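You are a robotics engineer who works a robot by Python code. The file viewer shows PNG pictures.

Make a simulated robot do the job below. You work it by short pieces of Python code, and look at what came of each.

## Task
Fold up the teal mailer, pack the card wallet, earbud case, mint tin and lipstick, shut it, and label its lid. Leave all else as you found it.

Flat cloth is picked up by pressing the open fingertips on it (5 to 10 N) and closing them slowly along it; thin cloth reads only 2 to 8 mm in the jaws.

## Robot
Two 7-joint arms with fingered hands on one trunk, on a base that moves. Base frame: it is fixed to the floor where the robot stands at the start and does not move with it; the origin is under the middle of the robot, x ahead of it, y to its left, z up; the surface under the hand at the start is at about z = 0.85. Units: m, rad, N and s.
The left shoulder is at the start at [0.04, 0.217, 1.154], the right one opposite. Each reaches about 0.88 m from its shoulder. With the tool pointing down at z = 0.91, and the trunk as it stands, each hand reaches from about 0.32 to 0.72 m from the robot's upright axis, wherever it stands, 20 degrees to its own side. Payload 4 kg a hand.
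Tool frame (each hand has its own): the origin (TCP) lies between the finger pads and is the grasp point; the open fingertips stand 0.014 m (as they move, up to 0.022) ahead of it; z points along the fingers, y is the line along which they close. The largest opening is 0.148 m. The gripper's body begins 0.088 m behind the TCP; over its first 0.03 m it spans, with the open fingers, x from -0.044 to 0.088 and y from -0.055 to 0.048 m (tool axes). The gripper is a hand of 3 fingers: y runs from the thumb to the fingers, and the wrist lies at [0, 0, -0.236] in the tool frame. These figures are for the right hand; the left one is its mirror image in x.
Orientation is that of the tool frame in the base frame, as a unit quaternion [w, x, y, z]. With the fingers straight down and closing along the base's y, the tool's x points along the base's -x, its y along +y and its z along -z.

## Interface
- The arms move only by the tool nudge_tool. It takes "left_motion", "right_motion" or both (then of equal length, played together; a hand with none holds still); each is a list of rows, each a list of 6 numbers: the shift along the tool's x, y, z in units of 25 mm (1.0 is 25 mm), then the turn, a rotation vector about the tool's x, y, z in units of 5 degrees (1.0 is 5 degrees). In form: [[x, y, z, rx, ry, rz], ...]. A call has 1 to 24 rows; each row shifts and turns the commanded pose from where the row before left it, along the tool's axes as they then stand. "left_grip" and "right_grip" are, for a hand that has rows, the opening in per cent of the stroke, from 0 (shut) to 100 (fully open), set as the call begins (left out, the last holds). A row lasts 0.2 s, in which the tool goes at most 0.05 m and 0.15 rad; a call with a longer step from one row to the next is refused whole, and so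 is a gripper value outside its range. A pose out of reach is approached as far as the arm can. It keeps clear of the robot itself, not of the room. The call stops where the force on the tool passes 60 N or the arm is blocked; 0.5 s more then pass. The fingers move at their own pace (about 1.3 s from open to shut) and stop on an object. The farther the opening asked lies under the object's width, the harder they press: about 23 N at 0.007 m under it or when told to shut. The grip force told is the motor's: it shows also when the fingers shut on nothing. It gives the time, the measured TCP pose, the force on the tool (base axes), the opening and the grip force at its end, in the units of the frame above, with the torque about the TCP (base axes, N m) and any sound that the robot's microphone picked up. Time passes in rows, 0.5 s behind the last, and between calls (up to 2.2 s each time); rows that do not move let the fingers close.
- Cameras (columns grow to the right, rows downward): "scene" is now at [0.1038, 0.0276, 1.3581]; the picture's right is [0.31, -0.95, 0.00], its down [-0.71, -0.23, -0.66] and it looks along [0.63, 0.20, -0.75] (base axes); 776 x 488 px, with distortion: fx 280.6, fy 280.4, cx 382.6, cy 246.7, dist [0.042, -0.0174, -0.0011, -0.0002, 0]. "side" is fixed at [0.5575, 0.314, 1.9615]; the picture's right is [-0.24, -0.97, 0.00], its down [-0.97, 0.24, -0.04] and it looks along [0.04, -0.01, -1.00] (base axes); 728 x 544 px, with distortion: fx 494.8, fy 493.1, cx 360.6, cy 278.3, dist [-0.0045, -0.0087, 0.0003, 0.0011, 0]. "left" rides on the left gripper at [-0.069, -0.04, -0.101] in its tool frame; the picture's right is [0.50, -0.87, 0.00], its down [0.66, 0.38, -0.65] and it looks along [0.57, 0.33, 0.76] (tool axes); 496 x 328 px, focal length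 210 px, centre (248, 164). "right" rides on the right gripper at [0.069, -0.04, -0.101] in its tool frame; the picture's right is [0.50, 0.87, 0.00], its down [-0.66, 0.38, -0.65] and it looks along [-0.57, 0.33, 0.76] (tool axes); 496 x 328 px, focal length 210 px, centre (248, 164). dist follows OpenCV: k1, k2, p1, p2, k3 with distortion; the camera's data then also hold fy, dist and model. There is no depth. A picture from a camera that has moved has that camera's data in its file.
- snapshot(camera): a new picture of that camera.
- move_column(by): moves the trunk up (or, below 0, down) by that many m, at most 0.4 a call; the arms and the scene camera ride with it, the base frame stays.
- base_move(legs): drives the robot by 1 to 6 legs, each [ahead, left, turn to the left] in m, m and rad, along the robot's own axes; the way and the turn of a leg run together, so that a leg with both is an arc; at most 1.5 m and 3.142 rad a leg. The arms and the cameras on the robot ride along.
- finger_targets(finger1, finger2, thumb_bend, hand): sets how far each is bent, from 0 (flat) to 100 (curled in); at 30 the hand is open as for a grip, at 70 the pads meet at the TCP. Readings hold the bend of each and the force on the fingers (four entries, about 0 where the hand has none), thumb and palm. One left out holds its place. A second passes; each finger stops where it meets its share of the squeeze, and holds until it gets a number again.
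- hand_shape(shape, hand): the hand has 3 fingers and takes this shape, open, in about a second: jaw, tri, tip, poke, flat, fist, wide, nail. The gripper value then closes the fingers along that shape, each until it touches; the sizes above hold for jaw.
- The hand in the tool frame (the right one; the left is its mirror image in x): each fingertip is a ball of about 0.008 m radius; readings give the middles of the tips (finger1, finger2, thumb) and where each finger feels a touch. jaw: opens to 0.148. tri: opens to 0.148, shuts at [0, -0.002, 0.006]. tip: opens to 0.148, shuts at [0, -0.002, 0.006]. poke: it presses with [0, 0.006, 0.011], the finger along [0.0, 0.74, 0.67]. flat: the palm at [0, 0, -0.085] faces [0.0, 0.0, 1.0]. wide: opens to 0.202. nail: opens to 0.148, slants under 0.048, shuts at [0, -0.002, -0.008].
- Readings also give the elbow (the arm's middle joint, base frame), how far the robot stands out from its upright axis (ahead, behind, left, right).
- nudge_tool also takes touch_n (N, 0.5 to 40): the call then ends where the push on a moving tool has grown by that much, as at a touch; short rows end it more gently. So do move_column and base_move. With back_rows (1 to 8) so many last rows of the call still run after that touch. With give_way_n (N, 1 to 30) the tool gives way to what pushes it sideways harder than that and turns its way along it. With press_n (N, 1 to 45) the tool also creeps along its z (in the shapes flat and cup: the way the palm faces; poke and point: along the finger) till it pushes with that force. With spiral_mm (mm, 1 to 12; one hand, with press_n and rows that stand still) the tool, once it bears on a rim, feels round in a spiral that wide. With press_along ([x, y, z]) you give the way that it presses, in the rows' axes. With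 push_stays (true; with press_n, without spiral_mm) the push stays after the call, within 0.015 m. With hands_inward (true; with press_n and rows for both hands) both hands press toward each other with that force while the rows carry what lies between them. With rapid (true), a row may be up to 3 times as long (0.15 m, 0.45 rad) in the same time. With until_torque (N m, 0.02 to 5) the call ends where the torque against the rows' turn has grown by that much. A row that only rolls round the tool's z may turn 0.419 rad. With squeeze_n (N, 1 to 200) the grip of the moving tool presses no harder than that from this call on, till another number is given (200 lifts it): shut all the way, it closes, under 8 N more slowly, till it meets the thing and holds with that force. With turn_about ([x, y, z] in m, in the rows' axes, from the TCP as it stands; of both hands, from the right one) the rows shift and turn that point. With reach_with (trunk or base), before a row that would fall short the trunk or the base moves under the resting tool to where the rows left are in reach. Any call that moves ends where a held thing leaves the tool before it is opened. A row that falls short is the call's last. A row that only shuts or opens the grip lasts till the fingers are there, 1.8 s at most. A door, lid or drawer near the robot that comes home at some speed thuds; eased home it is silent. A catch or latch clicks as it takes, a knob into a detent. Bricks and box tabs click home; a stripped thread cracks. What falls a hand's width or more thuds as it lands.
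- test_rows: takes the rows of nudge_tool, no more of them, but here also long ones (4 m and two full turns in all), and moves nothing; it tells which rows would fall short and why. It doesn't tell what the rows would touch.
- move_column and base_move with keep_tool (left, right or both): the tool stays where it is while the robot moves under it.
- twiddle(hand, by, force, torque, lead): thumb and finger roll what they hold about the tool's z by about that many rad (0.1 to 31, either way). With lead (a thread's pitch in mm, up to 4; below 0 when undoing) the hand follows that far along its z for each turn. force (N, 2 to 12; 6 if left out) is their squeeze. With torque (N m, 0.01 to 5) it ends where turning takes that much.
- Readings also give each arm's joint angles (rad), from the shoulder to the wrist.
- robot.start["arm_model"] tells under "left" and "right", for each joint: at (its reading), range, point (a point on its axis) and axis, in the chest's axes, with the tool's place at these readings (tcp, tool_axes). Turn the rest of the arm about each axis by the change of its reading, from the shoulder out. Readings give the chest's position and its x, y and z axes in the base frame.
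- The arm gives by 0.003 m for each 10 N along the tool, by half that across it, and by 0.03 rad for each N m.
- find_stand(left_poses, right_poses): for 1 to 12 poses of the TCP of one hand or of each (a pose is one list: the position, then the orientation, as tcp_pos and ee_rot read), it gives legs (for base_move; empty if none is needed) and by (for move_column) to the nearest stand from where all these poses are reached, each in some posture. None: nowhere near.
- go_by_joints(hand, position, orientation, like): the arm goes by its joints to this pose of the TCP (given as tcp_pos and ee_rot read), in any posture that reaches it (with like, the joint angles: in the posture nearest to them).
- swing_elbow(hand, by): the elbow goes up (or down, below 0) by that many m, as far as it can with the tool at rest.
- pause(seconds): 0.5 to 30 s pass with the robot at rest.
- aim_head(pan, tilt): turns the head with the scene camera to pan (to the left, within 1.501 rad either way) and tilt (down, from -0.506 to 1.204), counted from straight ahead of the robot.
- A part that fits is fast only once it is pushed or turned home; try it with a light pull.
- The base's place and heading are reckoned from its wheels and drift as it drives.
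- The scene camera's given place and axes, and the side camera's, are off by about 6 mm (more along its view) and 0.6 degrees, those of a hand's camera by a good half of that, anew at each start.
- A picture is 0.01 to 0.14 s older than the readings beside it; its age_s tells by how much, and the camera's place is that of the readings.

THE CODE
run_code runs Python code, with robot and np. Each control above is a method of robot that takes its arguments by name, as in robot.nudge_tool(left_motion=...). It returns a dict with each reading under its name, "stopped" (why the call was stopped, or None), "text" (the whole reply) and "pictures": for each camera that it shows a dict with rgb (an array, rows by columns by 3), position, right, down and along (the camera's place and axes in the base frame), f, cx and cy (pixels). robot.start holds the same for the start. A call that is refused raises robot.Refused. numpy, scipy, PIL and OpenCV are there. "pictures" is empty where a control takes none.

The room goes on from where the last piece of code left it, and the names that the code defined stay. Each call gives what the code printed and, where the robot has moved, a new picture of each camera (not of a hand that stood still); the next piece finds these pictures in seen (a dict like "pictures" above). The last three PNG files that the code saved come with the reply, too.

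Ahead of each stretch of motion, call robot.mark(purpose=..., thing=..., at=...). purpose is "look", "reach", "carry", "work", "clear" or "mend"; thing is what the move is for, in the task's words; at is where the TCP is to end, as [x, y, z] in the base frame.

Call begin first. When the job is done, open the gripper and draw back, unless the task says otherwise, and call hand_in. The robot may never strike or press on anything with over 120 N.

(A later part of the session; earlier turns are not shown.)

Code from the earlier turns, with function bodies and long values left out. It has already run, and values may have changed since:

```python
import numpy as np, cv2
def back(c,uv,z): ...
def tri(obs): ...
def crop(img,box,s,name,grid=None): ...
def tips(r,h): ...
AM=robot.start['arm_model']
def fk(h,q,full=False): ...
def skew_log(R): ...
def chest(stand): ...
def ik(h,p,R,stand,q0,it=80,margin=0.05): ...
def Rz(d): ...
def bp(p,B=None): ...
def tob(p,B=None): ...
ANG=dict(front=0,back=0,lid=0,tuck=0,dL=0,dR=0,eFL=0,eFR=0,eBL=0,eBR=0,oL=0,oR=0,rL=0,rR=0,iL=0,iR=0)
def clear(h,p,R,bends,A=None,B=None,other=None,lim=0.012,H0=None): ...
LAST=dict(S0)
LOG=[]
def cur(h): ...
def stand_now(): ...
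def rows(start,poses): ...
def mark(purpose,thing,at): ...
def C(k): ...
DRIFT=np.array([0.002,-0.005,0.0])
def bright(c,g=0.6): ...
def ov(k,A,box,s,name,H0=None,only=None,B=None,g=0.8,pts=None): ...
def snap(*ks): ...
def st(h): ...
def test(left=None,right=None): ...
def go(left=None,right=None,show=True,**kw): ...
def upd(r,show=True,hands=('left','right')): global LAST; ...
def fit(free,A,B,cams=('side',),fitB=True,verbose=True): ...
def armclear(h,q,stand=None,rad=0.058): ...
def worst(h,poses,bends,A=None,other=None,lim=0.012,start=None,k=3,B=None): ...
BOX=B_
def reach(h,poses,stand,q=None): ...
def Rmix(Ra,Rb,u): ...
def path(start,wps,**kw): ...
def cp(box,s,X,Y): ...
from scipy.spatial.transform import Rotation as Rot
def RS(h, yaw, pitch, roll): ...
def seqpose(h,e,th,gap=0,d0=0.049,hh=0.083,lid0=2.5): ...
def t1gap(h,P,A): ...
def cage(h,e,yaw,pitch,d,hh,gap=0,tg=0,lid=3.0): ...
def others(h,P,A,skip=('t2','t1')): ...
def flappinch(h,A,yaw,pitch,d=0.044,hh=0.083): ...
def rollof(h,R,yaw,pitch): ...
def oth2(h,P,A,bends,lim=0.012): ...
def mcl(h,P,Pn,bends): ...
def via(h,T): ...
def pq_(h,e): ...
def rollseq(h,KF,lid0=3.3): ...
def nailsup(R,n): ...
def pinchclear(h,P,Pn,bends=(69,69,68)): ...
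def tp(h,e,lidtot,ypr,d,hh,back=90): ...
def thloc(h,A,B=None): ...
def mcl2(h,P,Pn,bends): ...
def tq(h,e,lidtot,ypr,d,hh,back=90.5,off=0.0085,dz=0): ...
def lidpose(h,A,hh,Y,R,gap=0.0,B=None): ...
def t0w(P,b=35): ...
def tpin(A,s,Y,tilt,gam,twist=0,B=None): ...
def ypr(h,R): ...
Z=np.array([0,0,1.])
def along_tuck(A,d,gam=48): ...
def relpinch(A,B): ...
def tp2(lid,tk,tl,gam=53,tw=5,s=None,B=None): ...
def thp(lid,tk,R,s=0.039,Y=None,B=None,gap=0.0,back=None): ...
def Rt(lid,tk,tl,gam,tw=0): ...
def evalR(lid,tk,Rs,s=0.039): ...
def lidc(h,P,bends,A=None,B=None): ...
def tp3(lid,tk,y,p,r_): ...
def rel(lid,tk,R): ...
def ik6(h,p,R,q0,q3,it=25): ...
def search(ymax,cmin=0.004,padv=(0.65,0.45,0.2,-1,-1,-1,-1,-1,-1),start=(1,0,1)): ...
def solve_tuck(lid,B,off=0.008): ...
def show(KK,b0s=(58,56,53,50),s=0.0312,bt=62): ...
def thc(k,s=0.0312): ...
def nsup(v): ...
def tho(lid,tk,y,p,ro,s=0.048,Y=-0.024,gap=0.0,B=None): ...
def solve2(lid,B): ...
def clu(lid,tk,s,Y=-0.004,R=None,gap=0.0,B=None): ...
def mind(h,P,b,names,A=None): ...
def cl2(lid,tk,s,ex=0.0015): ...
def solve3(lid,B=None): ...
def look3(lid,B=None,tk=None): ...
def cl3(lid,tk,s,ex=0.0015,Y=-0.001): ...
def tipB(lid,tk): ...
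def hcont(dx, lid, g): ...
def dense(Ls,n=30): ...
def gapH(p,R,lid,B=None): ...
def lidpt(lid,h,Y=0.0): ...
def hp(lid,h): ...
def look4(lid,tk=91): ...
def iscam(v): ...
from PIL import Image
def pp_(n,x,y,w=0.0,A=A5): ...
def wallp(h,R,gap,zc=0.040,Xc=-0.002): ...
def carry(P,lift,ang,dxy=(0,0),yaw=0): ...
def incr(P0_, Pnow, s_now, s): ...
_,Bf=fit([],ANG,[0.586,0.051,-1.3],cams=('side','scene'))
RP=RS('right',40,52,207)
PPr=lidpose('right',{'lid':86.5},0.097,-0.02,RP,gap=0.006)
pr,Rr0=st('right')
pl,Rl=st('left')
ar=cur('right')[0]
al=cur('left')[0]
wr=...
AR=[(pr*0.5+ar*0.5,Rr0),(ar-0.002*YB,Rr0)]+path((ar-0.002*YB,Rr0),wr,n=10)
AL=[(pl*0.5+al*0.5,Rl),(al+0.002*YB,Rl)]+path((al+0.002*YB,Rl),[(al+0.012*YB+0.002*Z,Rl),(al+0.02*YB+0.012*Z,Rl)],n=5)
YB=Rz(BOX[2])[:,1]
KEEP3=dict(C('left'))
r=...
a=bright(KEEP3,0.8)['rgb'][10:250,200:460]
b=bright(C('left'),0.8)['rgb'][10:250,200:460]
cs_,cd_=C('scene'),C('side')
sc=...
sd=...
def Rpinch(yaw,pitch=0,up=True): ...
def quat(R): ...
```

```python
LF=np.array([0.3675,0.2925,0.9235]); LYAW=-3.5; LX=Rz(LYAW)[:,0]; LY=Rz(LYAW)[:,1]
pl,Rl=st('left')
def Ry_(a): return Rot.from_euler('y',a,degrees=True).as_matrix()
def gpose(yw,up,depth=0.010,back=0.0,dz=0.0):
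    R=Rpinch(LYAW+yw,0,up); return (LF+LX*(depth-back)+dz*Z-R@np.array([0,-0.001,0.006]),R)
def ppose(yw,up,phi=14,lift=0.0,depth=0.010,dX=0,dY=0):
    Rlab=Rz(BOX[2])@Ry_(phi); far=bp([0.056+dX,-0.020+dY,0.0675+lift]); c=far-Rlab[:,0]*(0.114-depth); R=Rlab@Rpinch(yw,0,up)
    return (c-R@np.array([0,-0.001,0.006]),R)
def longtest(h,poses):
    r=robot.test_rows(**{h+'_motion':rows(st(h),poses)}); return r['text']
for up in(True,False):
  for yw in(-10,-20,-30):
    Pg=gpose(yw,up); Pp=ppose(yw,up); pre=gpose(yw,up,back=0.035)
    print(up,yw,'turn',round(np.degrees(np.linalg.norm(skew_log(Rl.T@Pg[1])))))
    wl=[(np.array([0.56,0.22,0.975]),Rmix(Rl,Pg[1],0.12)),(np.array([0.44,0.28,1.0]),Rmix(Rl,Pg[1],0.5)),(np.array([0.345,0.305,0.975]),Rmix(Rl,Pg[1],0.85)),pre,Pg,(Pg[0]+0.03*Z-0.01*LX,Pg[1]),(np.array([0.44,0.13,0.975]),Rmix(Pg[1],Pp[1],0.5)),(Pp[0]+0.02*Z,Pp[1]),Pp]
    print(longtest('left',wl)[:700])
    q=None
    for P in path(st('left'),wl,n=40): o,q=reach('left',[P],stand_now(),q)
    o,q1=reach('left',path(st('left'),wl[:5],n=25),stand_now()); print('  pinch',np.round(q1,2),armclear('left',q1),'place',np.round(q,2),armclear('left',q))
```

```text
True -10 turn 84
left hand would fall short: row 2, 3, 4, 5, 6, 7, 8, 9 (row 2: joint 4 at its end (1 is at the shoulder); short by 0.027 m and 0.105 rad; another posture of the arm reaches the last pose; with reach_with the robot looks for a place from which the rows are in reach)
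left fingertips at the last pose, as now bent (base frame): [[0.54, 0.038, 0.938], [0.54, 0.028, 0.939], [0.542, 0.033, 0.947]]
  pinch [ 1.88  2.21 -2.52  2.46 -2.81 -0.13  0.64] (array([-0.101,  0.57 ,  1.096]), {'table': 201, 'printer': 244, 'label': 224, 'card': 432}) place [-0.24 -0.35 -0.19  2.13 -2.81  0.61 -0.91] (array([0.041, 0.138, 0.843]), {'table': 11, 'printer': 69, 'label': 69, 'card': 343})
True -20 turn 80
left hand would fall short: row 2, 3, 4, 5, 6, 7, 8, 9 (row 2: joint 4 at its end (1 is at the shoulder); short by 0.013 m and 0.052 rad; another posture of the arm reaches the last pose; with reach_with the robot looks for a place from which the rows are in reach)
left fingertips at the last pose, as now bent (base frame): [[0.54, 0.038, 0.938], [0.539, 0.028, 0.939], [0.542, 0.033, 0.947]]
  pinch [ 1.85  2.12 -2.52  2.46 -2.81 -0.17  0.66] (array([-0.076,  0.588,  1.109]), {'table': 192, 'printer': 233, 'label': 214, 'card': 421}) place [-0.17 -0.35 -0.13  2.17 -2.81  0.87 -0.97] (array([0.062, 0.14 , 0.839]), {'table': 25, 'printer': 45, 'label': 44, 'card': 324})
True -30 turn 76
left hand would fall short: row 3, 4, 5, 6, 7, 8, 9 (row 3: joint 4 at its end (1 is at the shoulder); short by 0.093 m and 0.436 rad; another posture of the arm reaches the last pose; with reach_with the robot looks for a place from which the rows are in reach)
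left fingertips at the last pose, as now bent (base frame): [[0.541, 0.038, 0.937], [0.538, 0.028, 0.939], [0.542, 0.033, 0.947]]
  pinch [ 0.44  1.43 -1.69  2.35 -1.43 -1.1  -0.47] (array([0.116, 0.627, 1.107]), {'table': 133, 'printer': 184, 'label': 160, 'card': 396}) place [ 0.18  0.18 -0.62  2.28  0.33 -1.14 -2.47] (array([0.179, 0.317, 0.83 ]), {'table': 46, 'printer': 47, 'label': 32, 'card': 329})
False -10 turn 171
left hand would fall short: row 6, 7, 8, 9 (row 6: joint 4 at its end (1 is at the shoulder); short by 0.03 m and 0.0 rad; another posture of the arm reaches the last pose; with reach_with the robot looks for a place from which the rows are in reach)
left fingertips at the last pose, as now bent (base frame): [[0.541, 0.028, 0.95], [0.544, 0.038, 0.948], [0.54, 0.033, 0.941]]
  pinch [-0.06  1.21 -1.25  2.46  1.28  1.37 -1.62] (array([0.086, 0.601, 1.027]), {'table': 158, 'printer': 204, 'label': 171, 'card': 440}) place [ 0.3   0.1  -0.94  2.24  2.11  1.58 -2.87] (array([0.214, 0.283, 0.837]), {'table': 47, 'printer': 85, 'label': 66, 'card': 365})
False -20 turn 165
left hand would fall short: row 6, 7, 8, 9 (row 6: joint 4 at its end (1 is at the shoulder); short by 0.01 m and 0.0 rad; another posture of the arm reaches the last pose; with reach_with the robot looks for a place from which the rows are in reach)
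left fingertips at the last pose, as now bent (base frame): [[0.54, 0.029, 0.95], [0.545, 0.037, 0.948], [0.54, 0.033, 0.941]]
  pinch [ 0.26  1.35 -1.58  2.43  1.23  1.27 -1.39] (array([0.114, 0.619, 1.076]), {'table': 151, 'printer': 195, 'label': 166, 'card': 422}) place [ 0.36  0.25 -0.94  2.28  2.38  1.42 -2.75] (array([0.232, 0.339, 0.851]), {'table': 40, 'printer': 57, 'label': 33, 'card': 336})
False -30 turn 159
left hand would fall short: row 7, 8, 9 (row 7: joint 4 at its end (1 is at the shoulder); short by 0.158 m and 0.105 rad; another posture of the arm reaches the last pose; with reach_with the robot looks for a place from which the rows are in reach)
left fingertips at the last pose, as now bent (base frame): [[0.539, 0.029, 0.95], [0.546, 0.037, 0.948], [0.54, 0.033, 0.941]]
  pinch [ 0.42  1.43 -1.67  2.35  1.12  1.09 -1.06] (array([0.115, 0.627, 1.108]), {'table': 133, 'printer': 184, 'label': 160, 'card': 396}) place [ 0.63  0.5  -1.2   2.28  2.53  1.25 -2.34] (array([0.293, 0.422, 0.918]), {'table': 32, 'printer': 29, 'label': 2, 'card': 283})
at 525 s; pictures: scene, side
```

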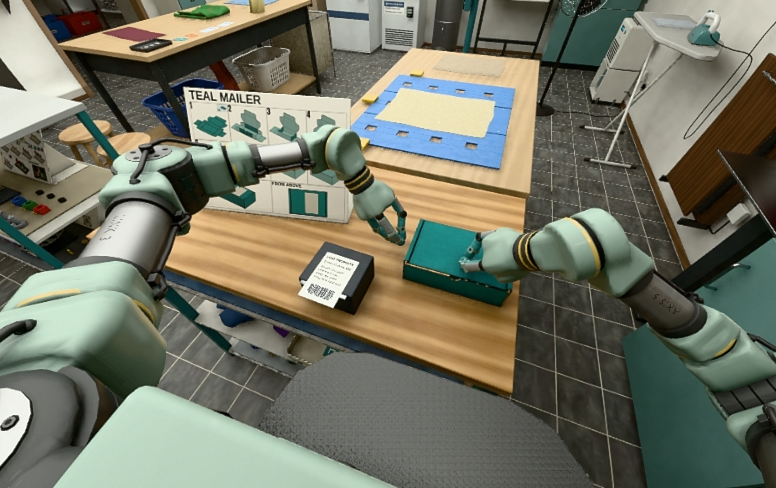

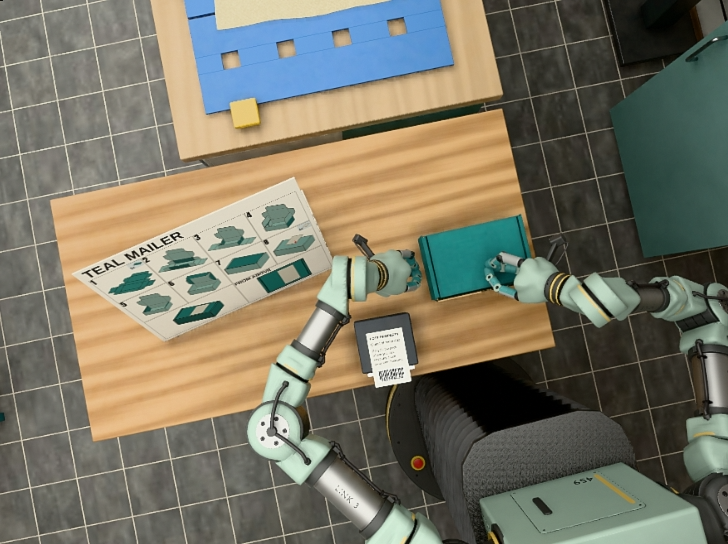

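```python
print(sorted({tuple(np.round(r_['robot x, y, heading'],2)) for r_ in LOG if 'robot x, y, heading' in r_}))
sn=stand_now(); print(sn)
def pinpose(R,X=0.047,Y=-0.02): return lidpose('right',{'lid':90},0.0674-X,Y,R,gap=0.002)
for dxs,dys in [(-0.14,0),(-0.18,0),(-0.18,-0.06),(-0.22,-0.05),(-0.15,-0.08),(-0.2,-0.12)]:
  for yw in(0,-12):
    s_=(sn[0]+dxs,sn[1]+dys,sn[2],sn[3]); sh=np.array([dxs,dys,0])
    Pg=gpose(yw,True); Pp=ppose(yw,True); pre=gpose(yw,True,back=0.035)
    start=(pl+sh+0.09*Z,Rl); q=np.array(LAST['left_joint angles'])
    Q=[]
    for seg in ([(pre[0]+[0.0,0,0.04],Rmix(Rl,Pg[1],0.85)),pre,Pg],[(Pg[0]+0.03*Z-0.005*LX,Pg[1]),(np.array([0.44,0.13,0.975]),Rmix(Pg[1],Pp[1],0.5)),(Pp[0]+0.02*Z,Pp[1]),Pp]):
        E=0
        for P in path(start,seg,n=20): o,q=reach('left',[P],s_,q); Q.append(q); E=max(E,o[0][0])
        start=seg[-1]; print((dxs,dys,yw),E,np.round(q,2),armclear('left',q,s_))
    Q=np.array(Q); print('    min|q6|',np.abs(Q[:,5]).min().round(2),'max q4',Q[:,3].max().round(2),end=' ')
    o,qr=reach('right',[pinpose(RS('right',45,45,207))],s_); print('right',o,np.round(qr,2))
```

```text
[(np.float64(0.05), np.float64(0.05), np.float64(0.01)), (np.float64(0.1), np.float64(-0.26), np.float64(0.35)), (np.float64(0.16), np.float64(-0.32), np.float64(0.5))]
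(0.0507, 0.0536, 0.011, 0.026999999999999913)
(-0.14, 0, 0) 38 [-0.27 -0.06  0.19  2.32 -2.77  0.63 -0.64] (array([-0.119,  0.253,  0.822]), {'table': 166, 'printer': 208, 'label': 175, 'card': 455})
(-0.14, 0, 0) 109 [ 0.18 -0.35 -0.08  1.65 -2.81  0.4  -0.81] (array([0.043, 0.143, 0.851]), {'table': 0, 'printer': 76, 'label': 80, 'card': 345})
    min|q6| 0.4 max q4 2.46 right [(0, np.float64(1.18))] [ 1.12  0.27 -0.88  1.18 -2.49  1.27  0.02]
(-0.14, 0, -12) 16 [-0.29  0.41  0.    2.27 -2.8   0.41 -0.12] (array([-0.12 ,  0.415,  0.852]), {'table': 160, 'printer': 203, 'label': 171, 'card': 439})
(-0.14, 0, -12) 78 [ 0.22 -0.35 -0.04  1.71 -2.81  0.65 -0.87] (array([0.055, 0.144, 0.854]), {'table': 20, 'printer': 59, 'label': 61, 'card': 333})
    min|q6| 0.36 max q4 2.46 right [(0, np.float64(1.18))] [ 1.12  0.27 -0.88  1.18 -2.49  1.27  0.02]
(-0.18, 0, 0) 27 [-0.06 -0.35  0.45  2.23 -2.59  0.93 -1.2 ] (array([-0.082,  0.157,  0.833]), {'table': 166, 'printer': 208, 'label': 175, 'card': 455})
(-0.18, 0, 0) 105 [ 0.31 -0.35 -0.04  1.5  -2.81  0.37 -0.79] (array([0.045, 0.144, 0.865]), {'table': 4, 'printer': 76, 'label': 81, 'card': 345})
    min|q6| 0.37 max q4 2.46 right [(0, np.float64(0.87))] [ 1.19  0.17 -0.86  0.87 -2.4   1.2  -0.15]
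(-0.18, 0, -12) 0 [-0.17  0.41 -0.03  2.17 -2.79  0.44 -0.14] (array([-0.118,  0.413,  0.846]), {'table': 160, 'printer': 203, 'label': 171, 'card': 439})
(-0.18, 0, -12) 73 [ 0.34 -0.35 -0.    1.56 -2.81  0.62 -0.86] (array([0.054, 0.145, 0.869]), {'table': 25, 'printer': 61, 'label': 64, 'card': 335})
    min|q6| 0.41 max q4 2.43 right [(0, np.float64(0.87))] [ 1.19  0.17 -0.86  0.87 -2.4   1.2  -0.15]
(-0.18, -0.06, 0) 0 [-0.17  0.16  0.22  2.18 -2.72  0.58 -0.46] (array([-0.122,  0.273,  0.822]), {'table': 166, 'printer': 208, 'label': 175, 'card': 455})
(-0.18, -0.06, 0) 91 [ 0.3  -0.35  0.08  1.6  -2.81  0.49 -0.88] (array([0.041, 0.087, 0.862]), {'table': 13, 'printer': 94, 'label': 99, 'card': 361})
    min|q6| 0.49 max q4 2.43 right [(0, np.float64(0.77))] [ 1.22  0.03 -0.86  0.77 -2.45  1.15 -0.1 ]
(-0.18, -0.06, -12) 0 [-0.21  0.64 -0.03  2.1  -2.81  0.25  0.17] (array([-0.124,  0.427,  0.889]), {'table': 160, 'printer': 203, 'label': 171, 'card': 439})
(-0.18, -0.06, -12) 62 [ 0.33 -0.35  0.13  1.65 -2.81  0.77 -0.98] (array([0.053, 0.089, 0.866]), {'table': 34, 'printer': 75, 'label': 78, 'card': 348})
    min|q6| 0.22 max q4 2.32 right [(0, np.float64(0.77))] [ 1.22  0.03 -0.86  0.77 -2.45  1.15 -0.1 ]
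(-0.22, -0.05, 0) 4 [-0.03  0.    0.3   2.09 -2.64  0.71 -0.76] (array([-0.11 ,  0.23 ,  0.816]), {'table': 166, 'printer': 208, 'label': 175, 'card': 455})
(-0.22, -0.05, 0) 88 [ 0.43 -0.35  0.1   1.41 -2.81  0.43 -0.86] (array([0.041, 0.098, 0.881]), {'table': 17, 'printer': 94, 'label': 99, 'card': 360})
    min|q6| 0.43 max q4 2.33 right [(10, np.float64(0.3))] [ 1.35 -0.1  -0.78  0.3  -2.28  1.01 -0.39]
(-0.22, -0.05, -12) 0 [-0.07  0.61 -0.1   2.01 -2.81  0.28  0.14] (array([-0.122,  0.427,  0.88 ]), {'table': 160, 'printer': 203, 'label': 171, 'card': 439})
(-0.22, -0.05, -12) 58 [ 0.46 -0.35  0.15  1.47 -2.81  0.69 -0.96] (array([0.049, 0.1  , 0.886]), {'table': 38, 'printer': 77, 'label': 81, 'card': 350})
    min|q6| 0.27 max q4 2.24 right [(10, np.float64(0.3))] [ 1.35 -0.1  -0.78  0.3  -2.28  1.01 -0.39]
(-0.15, -0.08, 0) 1 [-0.29  0.31  0.19  2.23 -2.81  0.46 -0.18] (array([-0.131,  0.305,  0.841]), {'table': 166, 'printer': 208, 'label': 175, 'card': 455})
(-0.15, -0.08, 0) 89 [ 0.21 -0.35  0.09  1.74 -2.81  0.57 -0.92] (array([0.041, 0.067, 0.851]), {'table': 14, 'printer': 99, 'label': 103, 'card': 365})
    min|q6| 0.41 max q4 2.46 right [(0, np.float64(0.99))] [ 1.16  0.07 -0.9   0.99 -2.56  1.22  0.06]
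(-0.15, -0.08, -12) 119 [ 2.12  1.85 -2.52  2.25 -2.81  0.08  0.86] (array([-0.125,  0.544,  1.117]), {'table': 242, 'printer': 262, 'label': 238, 'card': 475})
(-0.15, -0.08, -12) 126 [ 0.25 -0.35  0.15  1.79 -2.81  0.85 -1.01] (array([0.056, 0.069, 0.855]), {'table': 33, 'printer': 78, 'label': 80, 'card': 351})
    min|q6| 0.07 max q4 2.35 right [(0, np.float64(0.99))] [ 1.16  0.07 -0.9   0.99 -2.56  1.22  0.06]
(-0.2, -0.12, 0) 0 [-0.16  0.46  0.14  2.05 -2.81  0.39 -0.02] (array([-0.135,  0.316,  0.856]), {'table': 166, 'printer': 208, 'label': 175, 'card': 455})
(-0.2, -0.12, 0) 76 [ 0.37 -0.35  0.23  1.59 -2.81  0.61 -0.99] (array([0.042, 0.032, 0.87 ]), {'table': 25, 'printer': 111, 'label': 116, 'card': 376})
    min|q6| 0.36 max q4 2.26 right [(8, np.float64(0.3))] [ 1.34 -0.21 -0.78  0.3  -2.37  0.97 -0.24]
(-0.2, -0.12, -12) 0 [-0.18  0.82 -0.05  1.94 -2.81  0.06  0.44] (array([-0.128,  0.416,  0.931]), {'table': 160, 'printer': 203, 'label': 171, 'card': 439})
(-0.2, -0.12, -12) 59 [ 0.41 -0.35  0.3   1.64 -2.81  0.89 -1.11] (array([0.056, 0.034, 0.877]), {'table': 43, 'printer': 89, 'label': 93, 'card': 361})
    min|q6| 0.04 max q4 2.16 right [(8, np.float64(0.3))] [ 1.34 -0.21 -0.78  0.3  -2.37  0.97 -0.24]
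at 525 s; pictures: none, as the robot has not moved
```

```python
print(AM['left']['range'])
rng=np.random.default_rng(0)
for dxs,dys in [(-0.16,0.0),(-0.16,-0.04),(-0.19,0.0)]:
  s_=(sn[0]+dxs,sn[1]+dys,sn[2],sn[3])
  for yw in (0,-10):
    Pg=gpose(yw,True); Pp=ppose(yw,True); pre=gpose(yw,True,back=0.06,dz=0.03)
    for q0 in ([-0.1,0.5,-0.3,2.2,0.3,-0.5,-2.8],[-0.1,0.5,-0.3,2.2,-0.3,-0.5,2.8],[0,0.9,-0.8,2.2,-0.6,-0.7,-1.5]):
        q,e=ik('left',*pre,s_,np.array(q0)); qs=q.copy(); E=e*1000; start=pre; out=[]
        for seg in ([gpose(yw,True,back=0.025),Pg],[(Pg[0]+0.03*Z-0.005*LX,Pg[1]),(np.array([0.44,0.13,0.975]),Rmix(Pg[1],Pp[1],0.5)),(Pp[0]+0.02*Z,Pp[1]),Pp]):
            for P in path(start,seg,n=16): o,q=reach('left',[P],s_,q); E=max(E,o[0][0])
            start=seg[-1]; out.append((np.round(q,2).tolist(),armclear('left',q,s_)[0].tolist(),min(armclear('left',q,s_)[1].values())))
        print((dxs,dys,yw),round(E),np.round(qs,2).tolist(),out)
```

```text
[[-1.15192, 2.96706], [-0.40143, 2.56563], [-2.56563, 2.56563], [0.03491, 2.51327], [-2.86234, 2.86234], [-2.86234, 2.86234], [-3.00197, 3.00197]]
(-0.16, 0.0, 0) 6 [-0.39, 0.23, 0.01, 2.46, 0.14, -0.57, -2.78] [([-0.23, 0.19, -0.02, 2.28, 0.16, -0.54, -2.83], [-0.124, 0.339, 0.826], 166), ([0.37, -0.34, -0.4, 1.68, -0.36, -1.05, -2.46], [0.079, 0.139, 0.874], 90)]
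(-0.16, 0.0, 0) 78 [-0.36, -0.01, 0.19, 2.46, 0.66, -0.65, 2.95] [([-0.22, -0.03, 0.16, 2.28, 0.63, -0.62, 2.9], [-0.119, 0.264, 0.818], 166), ([0.27, -0.35, -0.12, 1.71, 0.19, -0.67, 2.95], [0.05, 0.142, 0.86], 49)]
(-0.16, 0.0, 0) 6 [-0.17, 0.85, -0.61, 2.46, -0.63, -1.07, -1.47] [([-0.01, 0.78, -0.63, 2.28, -0.58, -0.98, -1.5], [-0.052, 0.512, 0.908], 166), ([0.61, -0.01, -0.85, 1.68, -0.13, -1.42, -1.84], [0.154, 0.246, 0.893], 85)]
(-0.16, 0.0, -10) 0 [-0.4, 0.48, 0.01, 2.44, 0.25, -0.48, -2.69] [([-0.23, 0.46, -0.08, 2.23, 0.23, -0.42, -2.73], [-0.117, 0.429, 0.855], 161), ([0.38, -0.22, -0.4, 1.75, -0.04, -1.03, -2.59], [0.089, 0.18, 0.864], 85)]
(-0.16, 0.0, -10) 49 [-0.37, 0.2, 0.21, 2.44, 0.89, -0.65, 2.95] [([-0.22, 0.2, 0.13, 2.23, 0.87, -0.58, 2.87], [-0.12, 0.345, 0.826], 161), ([0.29, -0.35, -0.1, 1.73, 0.32, -0.79, 2.95], [0.059, 0.142, 0.863], 59)]
(-0.16, 0.0, -10) 0 [-0.19, 1.02, -0.57, 2.44, -0.69, -0.86, -1.34] [([-0.01, 0.92, -0.64, 2.23, -0.69, -0.74, -1.38], [-0.05, 0.549, 0.946], 161), ([0.68, 0.16, -0.94, 1.75, 0.03, -1.28, -1.81], [0.171, 0.304, 0.909], 83)]
(-0.16, -0.04, 0) 0 [-0.42, 0.35, 0.1, 2.46, 0.19, -0.55, -2.68] [([-0.25, 0.33, 0.02, 2.25, 0.15, -0.49, -2.72], [-0.127, 0.348, 0.839], 166), ([0.34, -0.31, -0.31, 1.76, -0.25, -1.04, -2.6], [0.072, 0.109, 0.866], 89)]
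(-0.16, -0.04, 0) 64 [-0.35, 0.06, 0.31, 2.46, 0.81, -0.71, 2.95] [([-0.21, 0.05, 0.25, 2.25, 0.77, -0.63, 2.87], [-0.118, 0.255, 0.819], 166), ([0.26, -0.35, -0.06, 1.77, 0.21, -0.74, 2.95], [0.05, 0.103, 0.859], 56)]
(-0.16, -0.04, 0) 0 [-0.25, 0.99, -0.51, 2.46, -0.64, -1.04, -1.33] [([-0.06, 0.89, -0.58, 2.25, -0.63, -0.92, -1.37], [-0.062, 0.503, 0.939], 166), ([0.61, 0.11, -0.86, 1.76, -0.05, -1.43, -1.81], [0.156, 0.249, 0.895], 85)]
(-0.16, -0.04, -10) 0 [-0.46, 0.58, 0.11, 2.39, 0.3, -0.37, -2.68] [([-0.26, 0.56, -0.02, 2.19, 0.28, -0.32, -2.71], [-0.123, 0.423, 0.875], 161), ([0.39, -0.1, -0.4, 1.82, 0.06, -1.07, -2.56], [0.093, 0.182, 0.857], 83)]
(-0.16, -0.04, -10) 36 [-0.41, 0.34, 0.27, 2.39, 0.97, -0.55, 2.95] [([-0.24, 0.33, 0.16, 2.19, 0.95, -0.5, 2.87], [-0.125, 0.353, 0.841], 161), ([0.29, -0.35, -0.03, 1.79, 0.36, -0.89, 2.95], [0.059, 0.104, 0.863], 67)]
(-0.16, -0.04, -10) 0 [-0.32, 1.12, -0.43, 2.39, -0.82, -0.79, -1.15] [([-0.08, 1.0, -0.54, 2.19, -0.8, -0.65, -1.22], [-0.065, 0.529, 0.971], 161), ([0.68, 0.27, -0.94, 1.82, 0.08, -1.26, -1.8], [0.169, 0.305, 0.915], 85)]
(-0.19, 0.0, 0) 0 [-0.29, 0.25, -0.02, 2.43, 0.14, -0.66, -2.71] [([-0.14, 0.23, -0.06, 2.2, 0.1, -0.56, -2.75], [-0.122, 0.35, 0.825], 166), ([0.44, -0.34, -0.36, 1.57, -0.37, -1.0, -2.45], [0.073, 0.139, 0.886], 92)]
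(-0.19, 0.0, 0) 76 [-0.26, -0.05, 0.21, 2.43, 0.68, -0.76, 2.95] [([-0.13, -0.05, 0.17, 2.2, 0.64, -0.65, 2.87], [-0.117, 0.257, 0.815], 166), ([0.36, -0.35, -0.08, 1.6, 0.18, -0.64, 2.95], [0.049, 0.143, 0.872], 51)]
(-0.19, 0.0, 0) 0 [-0.05, 0.85, -0.64, 2.43, -0.51, -1.09, -1.5] [([0.09, 0.77, -0.68, 2.2, -0.54, -0.97, -1.49], [-0.055, 0.511, 0.91], 166), ([0.69, 0.0, -0.87, 1.57, -0.11, -1.36, -1.79], [0.147, 0.249, 0.912], 90)]
(-0.19, 0.0, -10) 0 [-0.3, 0.48, -0.02, 2.38, 0.28, -0.51, -2.69] [([-0.13, 0.46, -0.11, 2.16, 0.26, -0.43, -2.73], [-0.116, 0.428, 0.852], 161), ([0.46, -0.21, -0.39, 1.63, -0.04, -0.98, -2.58], [0.083, 0.183, 0.876], 88)]
(-0.19, 0.0, -10) 46 [-0.27, 0.18, 0.2, 2.38, 0.9, -0.71, 2.95] [([-0.13, 0.18, 0.13, 2.16, 0.89, -0.61, 2.85], [-0.118, 0.338, 0.822], 161), ([0.38, -0.35, -0.07, 1.61, 0.31, -0.76, 2.95], [0.056, 0.143, 0.875], 63)]
(-0.19, 0.0, -10) 0 [-0.07, 1.0, -0.6, 2.38, -0.61, -0.83, -1.39] [([0.09, 0.89, -0.66, 2.16, -0.64, -0.7, -1.41], [-0.058, 0.542, 0.942], 161), ([0.75, 0.15, -0.96, 1.63, 0.03, -1.2, -1.8], [0.16, 0.303, 0.926], 90)]
at 525 s; pictures: none, as the robot has not moved
```

```python
YW=-10
Pg=gpose(YW,True); pre=gpose(YW,True,back=0.055,dz=0.022)
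pl,Rl=st('left'); pr,Rr0=st('right')
upL=(np.array([0.585,0.255,1.03]),Rmix(Rl,Pg[1],0.3))
AL=path(st('left'),[(pl+np.array([0,0.012,0.04]),Rmix(Rl,Pg[1],0.05)),upL],n=8)
upR=(pr+np.array([0.035,-0.085,0.07]),RS('right',32,48,207))
AR=path(st('right'),[(pr+np.array([0.002,-0.006,0.025]),Rr0),upR],n=8)
print(test(AL,AR),worst('left',AL,[60]*3,lim=0.02),worst('right',AR,[70]*3,lim=0.006))
o,qa=reach('left',AL,sn); s_=(sn[0]-0.17,sn[1],sn[2],sn[3])
qb,e=ik('left',*pre,s_,np.array([-0.15,1.0,-0.58,2.4,-0.65,-0.85,-1.35])); print(np.round(qa,2),np.round(qb,2),e)
c_,C_=chest(s_)
for u in np.linspace(0,1,11):
    q=qa+(qb-qa)*u; P_,RR=fk('left',q)[:2]; p=c_+C_@P_; R=C_@RR
    print(round(u,1),np.round(p,3),np.round(R[:,2],2),clear('left',p,R,[58]*3,lim=0.035),armclear('left',q,s_)[1])
```

```text
True {'t2-oL': (12, 0), 't2-rL': (12, 0), 't1-oL': (13, 0), 't1-rL': (13, 0), 'f1-oL': (14, 0), 'f1-rL': (14, 0), 't2-eBL': (15, 0), 'f2-oL': (15, 0), 'f2-rL': (15, 0), 't1-eFL': (16, 0), 'f1-eFL': (18, 0), 'f2-eBL': (19, 0), 't2-iL': (19, 0), 't1-iL': (20, 0)} {'t0-lid': (3, 0), 'f0-lid': (5, 0)}
[ 1.52  1.07 -1.44  1.95 -1.78  1.06  0.07] [-0.14  1.   -0.59  2.39 -0.69 -0.83 -1.36] 0.00018839146507563224
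0.0 [0.415 0.255 1.03 ] [ 0.41 -0.55 -0.73] {} {'table': 294, 'printer': 235, 'label': 228, 'card': 389}
0.1 [0.397 0.211 1.016] [ 0.37 -0.7  -0.61] {} {'table': 255, 'printer': 199, 'label': 189, 'card': 378}
0.2 [0.38  0.177 1.011] [ 0.35 -0.81 -0.47] {} {'table': 220, 'printer': 170, 'label': 156, 'card': 372}
0.3 [0.365 0.155 1.013] [ 0.36 -0.88 -0.32] {} {'table': 190, 'printer': 149, 'label': 131, 'card': 370}
0.4 [0.354 0.144 1.017] [ 0.4  -0.9  -0.16] {} {'table': 167, 'printer': 140, 'label': 116, 'card': 373}
0.5 [0.349 0.146 1.021] [ 0.48 -0.88 -0.03] {} {'table': 153, 'printer': 142, 'label': 114, 'card': 382}
0.6 [0.347 0.16  1.02 ] [ 0.59 -0.81  0.07] {} {'table': 150, 'printer': 154, 'label': 124, 'card': 398}
0.7 [0.346 0.184 1.012] [ 0.7  -0.7   0.13] {} {'table': 157, 'printer': 175, 'label': 143, 'card': 418}
0.8 [0.342 0.216 0.996] [ 0.82 -0.56  0.13] {'f0-label': 32} {'table': 172, 'printer': 201, 'label': 168, 'card': 443}
0.9 [0.334 0.255 0.973] [ 0.91 -0.4   0.08] {'f0-label': 26, 't0-label': 27} {'table': 194, 'printer': 230, 'label': 197, 'card': 470}
1.0 [0.317 0.297 0.944] [ 0.97 -0.23 -0.  ] {'t0-label': 34} {'table': 221, 'printer': 261, 'label': 228, 'card': 498}
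at 525 s; pictures: scene, side
```

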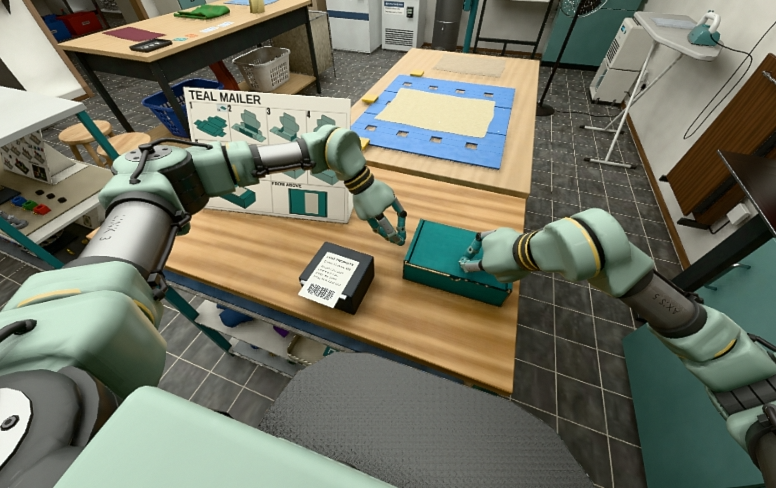

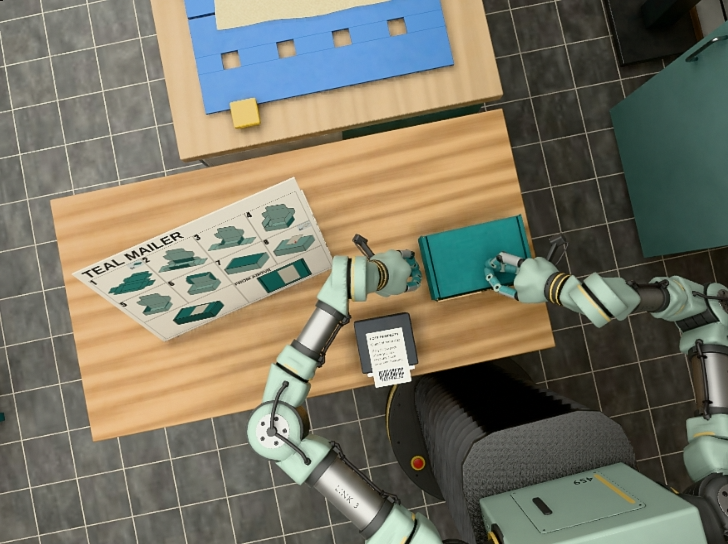

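```python
upL=(np.array([0.56,0.295,1.025]),Rmix(Rl,Pg[1],0.3))
AL=path(st('left'),[(pl+np.array([0,0.016,0.04]),Rmix(Rl,Pg[1],0.05)),upL],n=8)
print({k:v for k,v in worst('left',AL,[58]*3,lim=0.04).items() if 'card' in k or 'print' in k or 'label' in k}); o,qa=reach('left',AL,sn); print(armclear('left',qa))
if test(AL,AR):
    mark('clear','teal mailer',upR[0])
    r=go(left=AL,right=AR,left_grip=24)
    snap('scene','side'); SIDE_BEFORE={k:dict(C(k)) for k in('scene','side')}
    mark('reach','label',pre[0])
    r=upd(robot.base_move(legs=[[-0.17,0.0,0.0]])); print(r['robot x, y, heading'],r['chest position'])
```

```text
{}
(array([0.246, 0.6  , 1.174]), {'table': 275, 'printer': 226, 'label': 230, 'card': 257})
t 528.3 stopped: None
  left p [0.5594, 0.2961, 1.024] F [-0.5, 0.5, -0.4] T [-0.01, -0.02, 0.04] gap 0.0356 bend [61.0, 60.0, 60.0] ff [0.1, 0.0, 0.0, 0.1, 0.0, 0.0] q [ 1.49  1.19 -1.41  2.01 -1.74  1.06 -0.01]
  right p [0.5909, -0.0534, 0.9995] F [0.2, -0.1, 1.3] T [-0.04, 0.03, -0.03] gap 0.0 bend [71.0, 71.0, 71.0] ff [0.1, 0.0, 0.0, 0.1, 0.1, 0.1] q [ 1.03  0.75 -0.82  2.   -2.31  1.56  0.08]
   left miss mm [-0.6  1.1 -1. ] deg [ 0.1 -0.1  0. ] elbow [0.2462, 0.6024, 1.1734]
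   right miss mm [-1.6 -0.6 -1. ] deg [-0.  -0.1  0. ] elbow [0.3493, -0.3899, 1.0534]
t 530.2 stopped: None
  left p [0.3846, 0.2925, 1.0261] F [-0.1, 0.2, -0.1] T [0.0, 0.0, 0.0] gap 0.0356 bend [61.0, 60.0, 60.0] ff [0.0, 0.0, 0.0, 0.1, 0.0, 0.0] q [ 1.49  1.19 -1.41  2.02 -1.74  1.06 -0.01]
  right p [0.4141, -0.0567, 1.0003] F [0.0, -0.2, 0.0] T [-0.01, 0.02, 0.02] gap 0.0 bend [71.0, 71.0, 71.0] ff [0.1, 0.0, 0.0, 0.0, 0.0, 0.0] q [ 1.03  0.75 -0.82  2.01 -2.31  1.56  0.08]
[-0.1238, 0.053, 0.015] [-0.1181, 0.0537, 1.181]
at 530 s; pictures: scene, right, left, side
```

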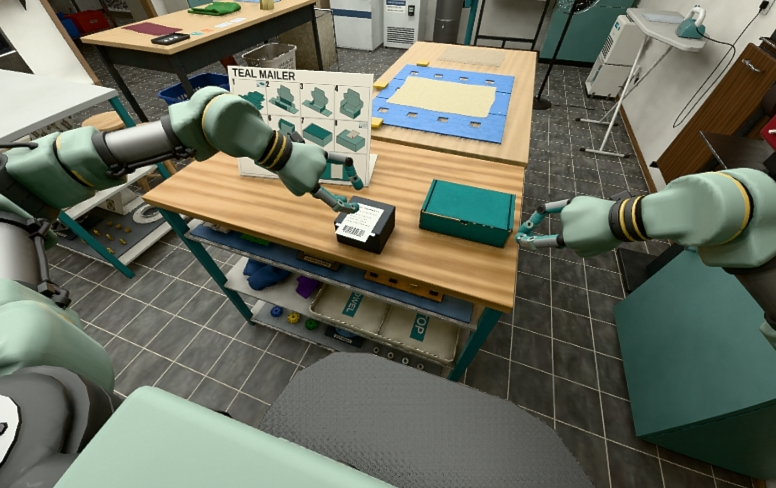

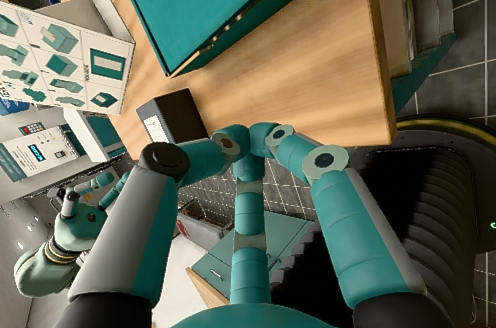

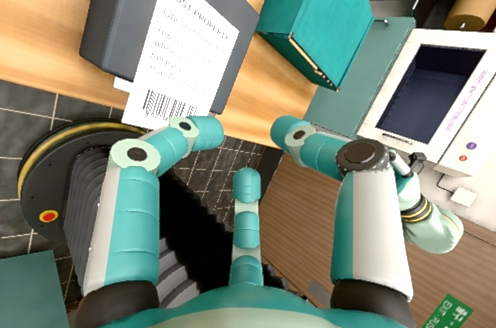

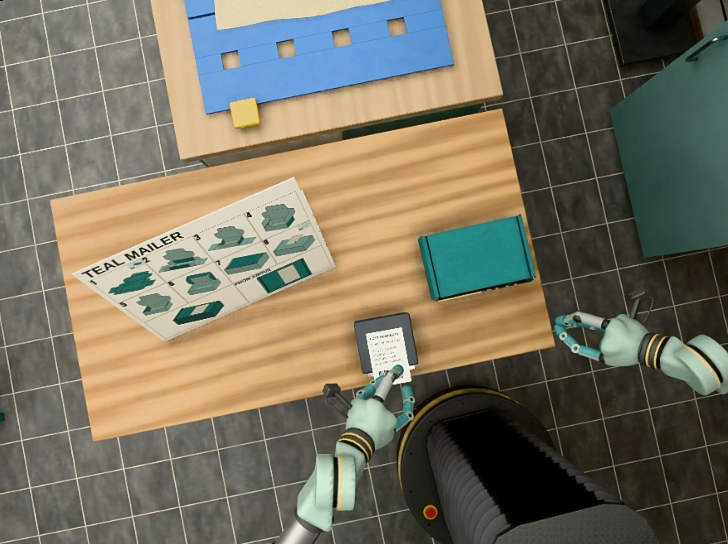

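```python
crop(bright(C('left'),1.6)['rgb'],(70,0,280,150),6,'a.png',grid=10)
crop(C('scene')['rgb'],(320,170,530,260),6,'b.png',grid=10)
crop(bright(C('right'),0.8)['rgb'],(120,0,300,160),6,'c.png',grid=10)
print(DRIFT)
```

```text
[0.002  0.0075 0.2   ]
at 530 s; pictures: a.png, b.png, c.png
```

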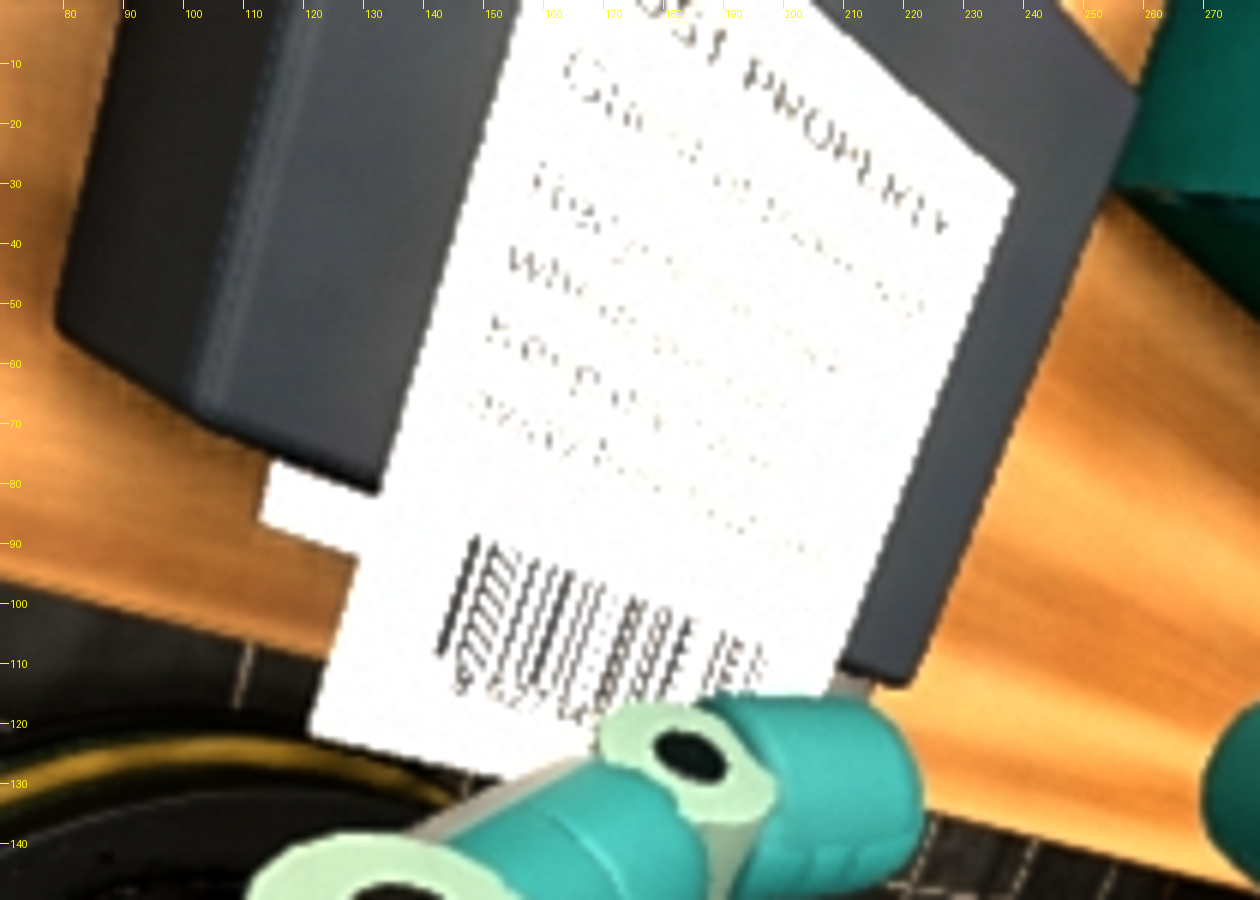

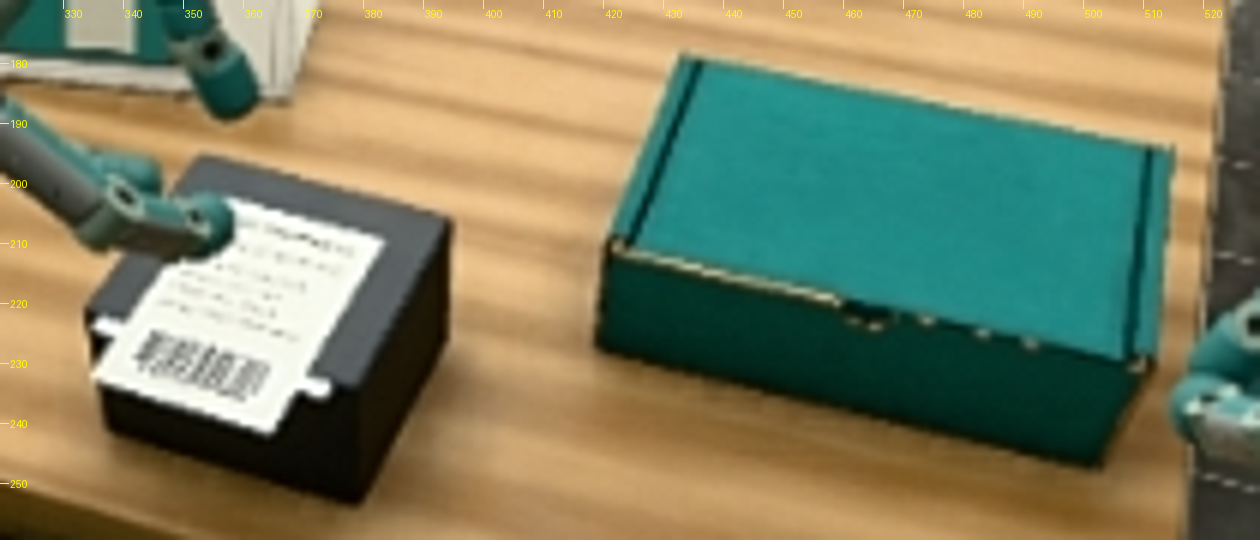

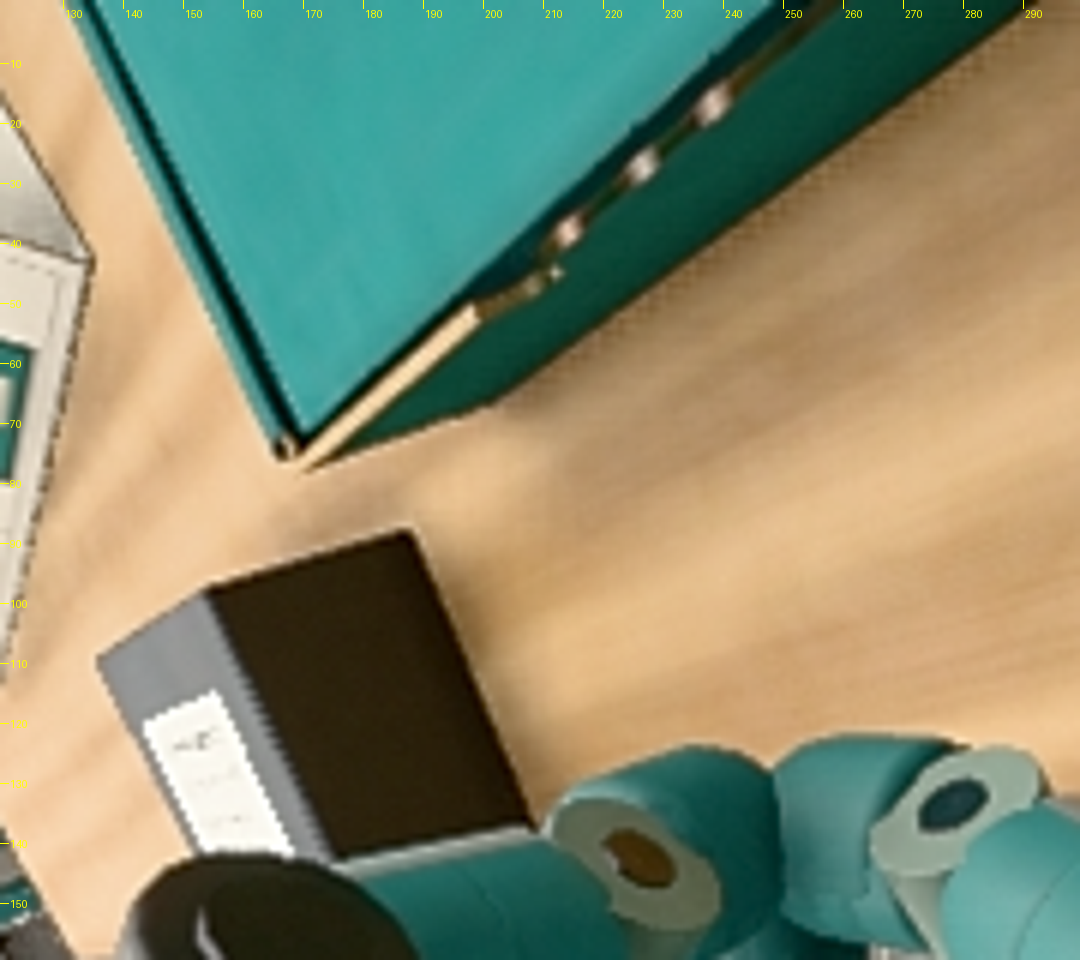

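```python
cl_,cr_,cs_=C('left'),C('right'),C('scene')
A_=lambda X,Y: cp((70,0,280,150),6,X,Y); B_=lambda X,Y: cp((320,170,530,260),6,X,Y); C__=lambda X,Y: cp((120,0,300,160),6,X,Y)
print('BR',tri([(cl_,A_(1018,187)),(cs_,B_(386,240)),(cr_,C__(216,690))]))
print('BR lr',tri([(cl_,A_(1018,187)),(cr_,C__(216,690))]))
print('FL',tri([(cl_,A_(309,736)),(cs_,B_(91,377))]))
for z in (0.921,0.9235):
    print(z,'left cam',[np.round(back(cl_,[A_(*u)],z)[0][:2],4).tolist() for u in[(309,736),(500,778),(1018,187),(358,556),(260,520),(380,492),(520,5),(842,660)]])
    print(z,'scene',[np.round(back(cs_,[B_(*u)],z)[0][:2],4).tolist() for u in[(91,377),(274,435),(386,240)]])
    print(z,'right',[np.round(back(cr_,[C__(*u)],z)[0][:2],4).tolist() for u in[(142,722),(216,690)]])
KL1=dict(cl_)
_,Bs=fit([],ANG,BOX,cams=('scene',)); _,Bd=fit([],ANG,BOX,cams=('side',))
ov('right',{},(120,0,330,160),5,'a.png',only=['lid','front','oL','rL'])
ov('left',{},(240,0,400,110),6,'b.png',only=['lid','front','oL','oR'])
```

```text
BR (array([0.4745, 0.2479, 0.9246]), [array([-0. , -1.3]), array([0.2, 0.3]), array([-0.1,  0.5])])
BR lr (array([0.4745, 0.2469, 0.9241]), [array([ 0.4, -0.7]), array([0.3, 0.3])])
FL (array([0.3641, 0.3287, 0.9259]), [array([-0.7,  0.3]), array([ 0.2, -0.1])])
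0.921 left cam [[0.3631, 0.3265], [0.3622, 0.3005], [0.4749, 0.2446], [0.3878, 0.3258], [0.3886, 0.3371], [0.3963, 0.325], [0.4551, 0.3225], [0.3943, 0.2478]]
0.921 scene [[0.3678, 0.3317], [0.3626, 0.2545], [0.4791, 0.2501]]
0.921 right [[0.4803, 0.3325], [0.4759, 0.2557]]
0.9235 left cam [[0.3638, 0.3274], [0.3629, 0.3017], [0.474, 0.2466], [0.3881, 0.3267], [0.3888, 0.3378], [0.3965, 0.3259], [0.4545, 0.3234], [0.3946, 0.2498]]
0.9235 scene [[0.3657, 0.3304], [0.3606, 0.2536], [0.4764, 0.2492]]
0.9235 right [[0.4796, 0.3248], [0.4754, 0.2492]]
box [ 0.5839  0.0541 -1.255 ] {'front': 86.0, 'back': 91.0, 'lid': 91.0, 'tuck': 90.0, 'dL': 89.0, 'dR': 89.0, 'eFL': 90.0, 'eFR': 90.0, 'eBL': 90.0, 'eBR': 90.0, 'oL': 90.0, 'oR': 90.0, 'rL': 90.0, 'rR': 90.0, 'iL': 90.0, 'iR': 90.0}
box [ 0.5883  0.0497 -1.5664] {'front': 86.0, 'back': 91.0, 'lid': 91.0, 'tuck': 90.0, 'dL': 89.0, 'dR': 89.0, 'eFL': 90.0, 'eFR': 90.0, 'eBL': 90.0, 'eBR': 90.0, 'oL': 90.0, 'oR': 90.0, 'rL': 90.0, 'rR': 90.0, 'iL': 90.0, 'iR': 90.0}
at 530 s; pictures: a.png, b.png
```

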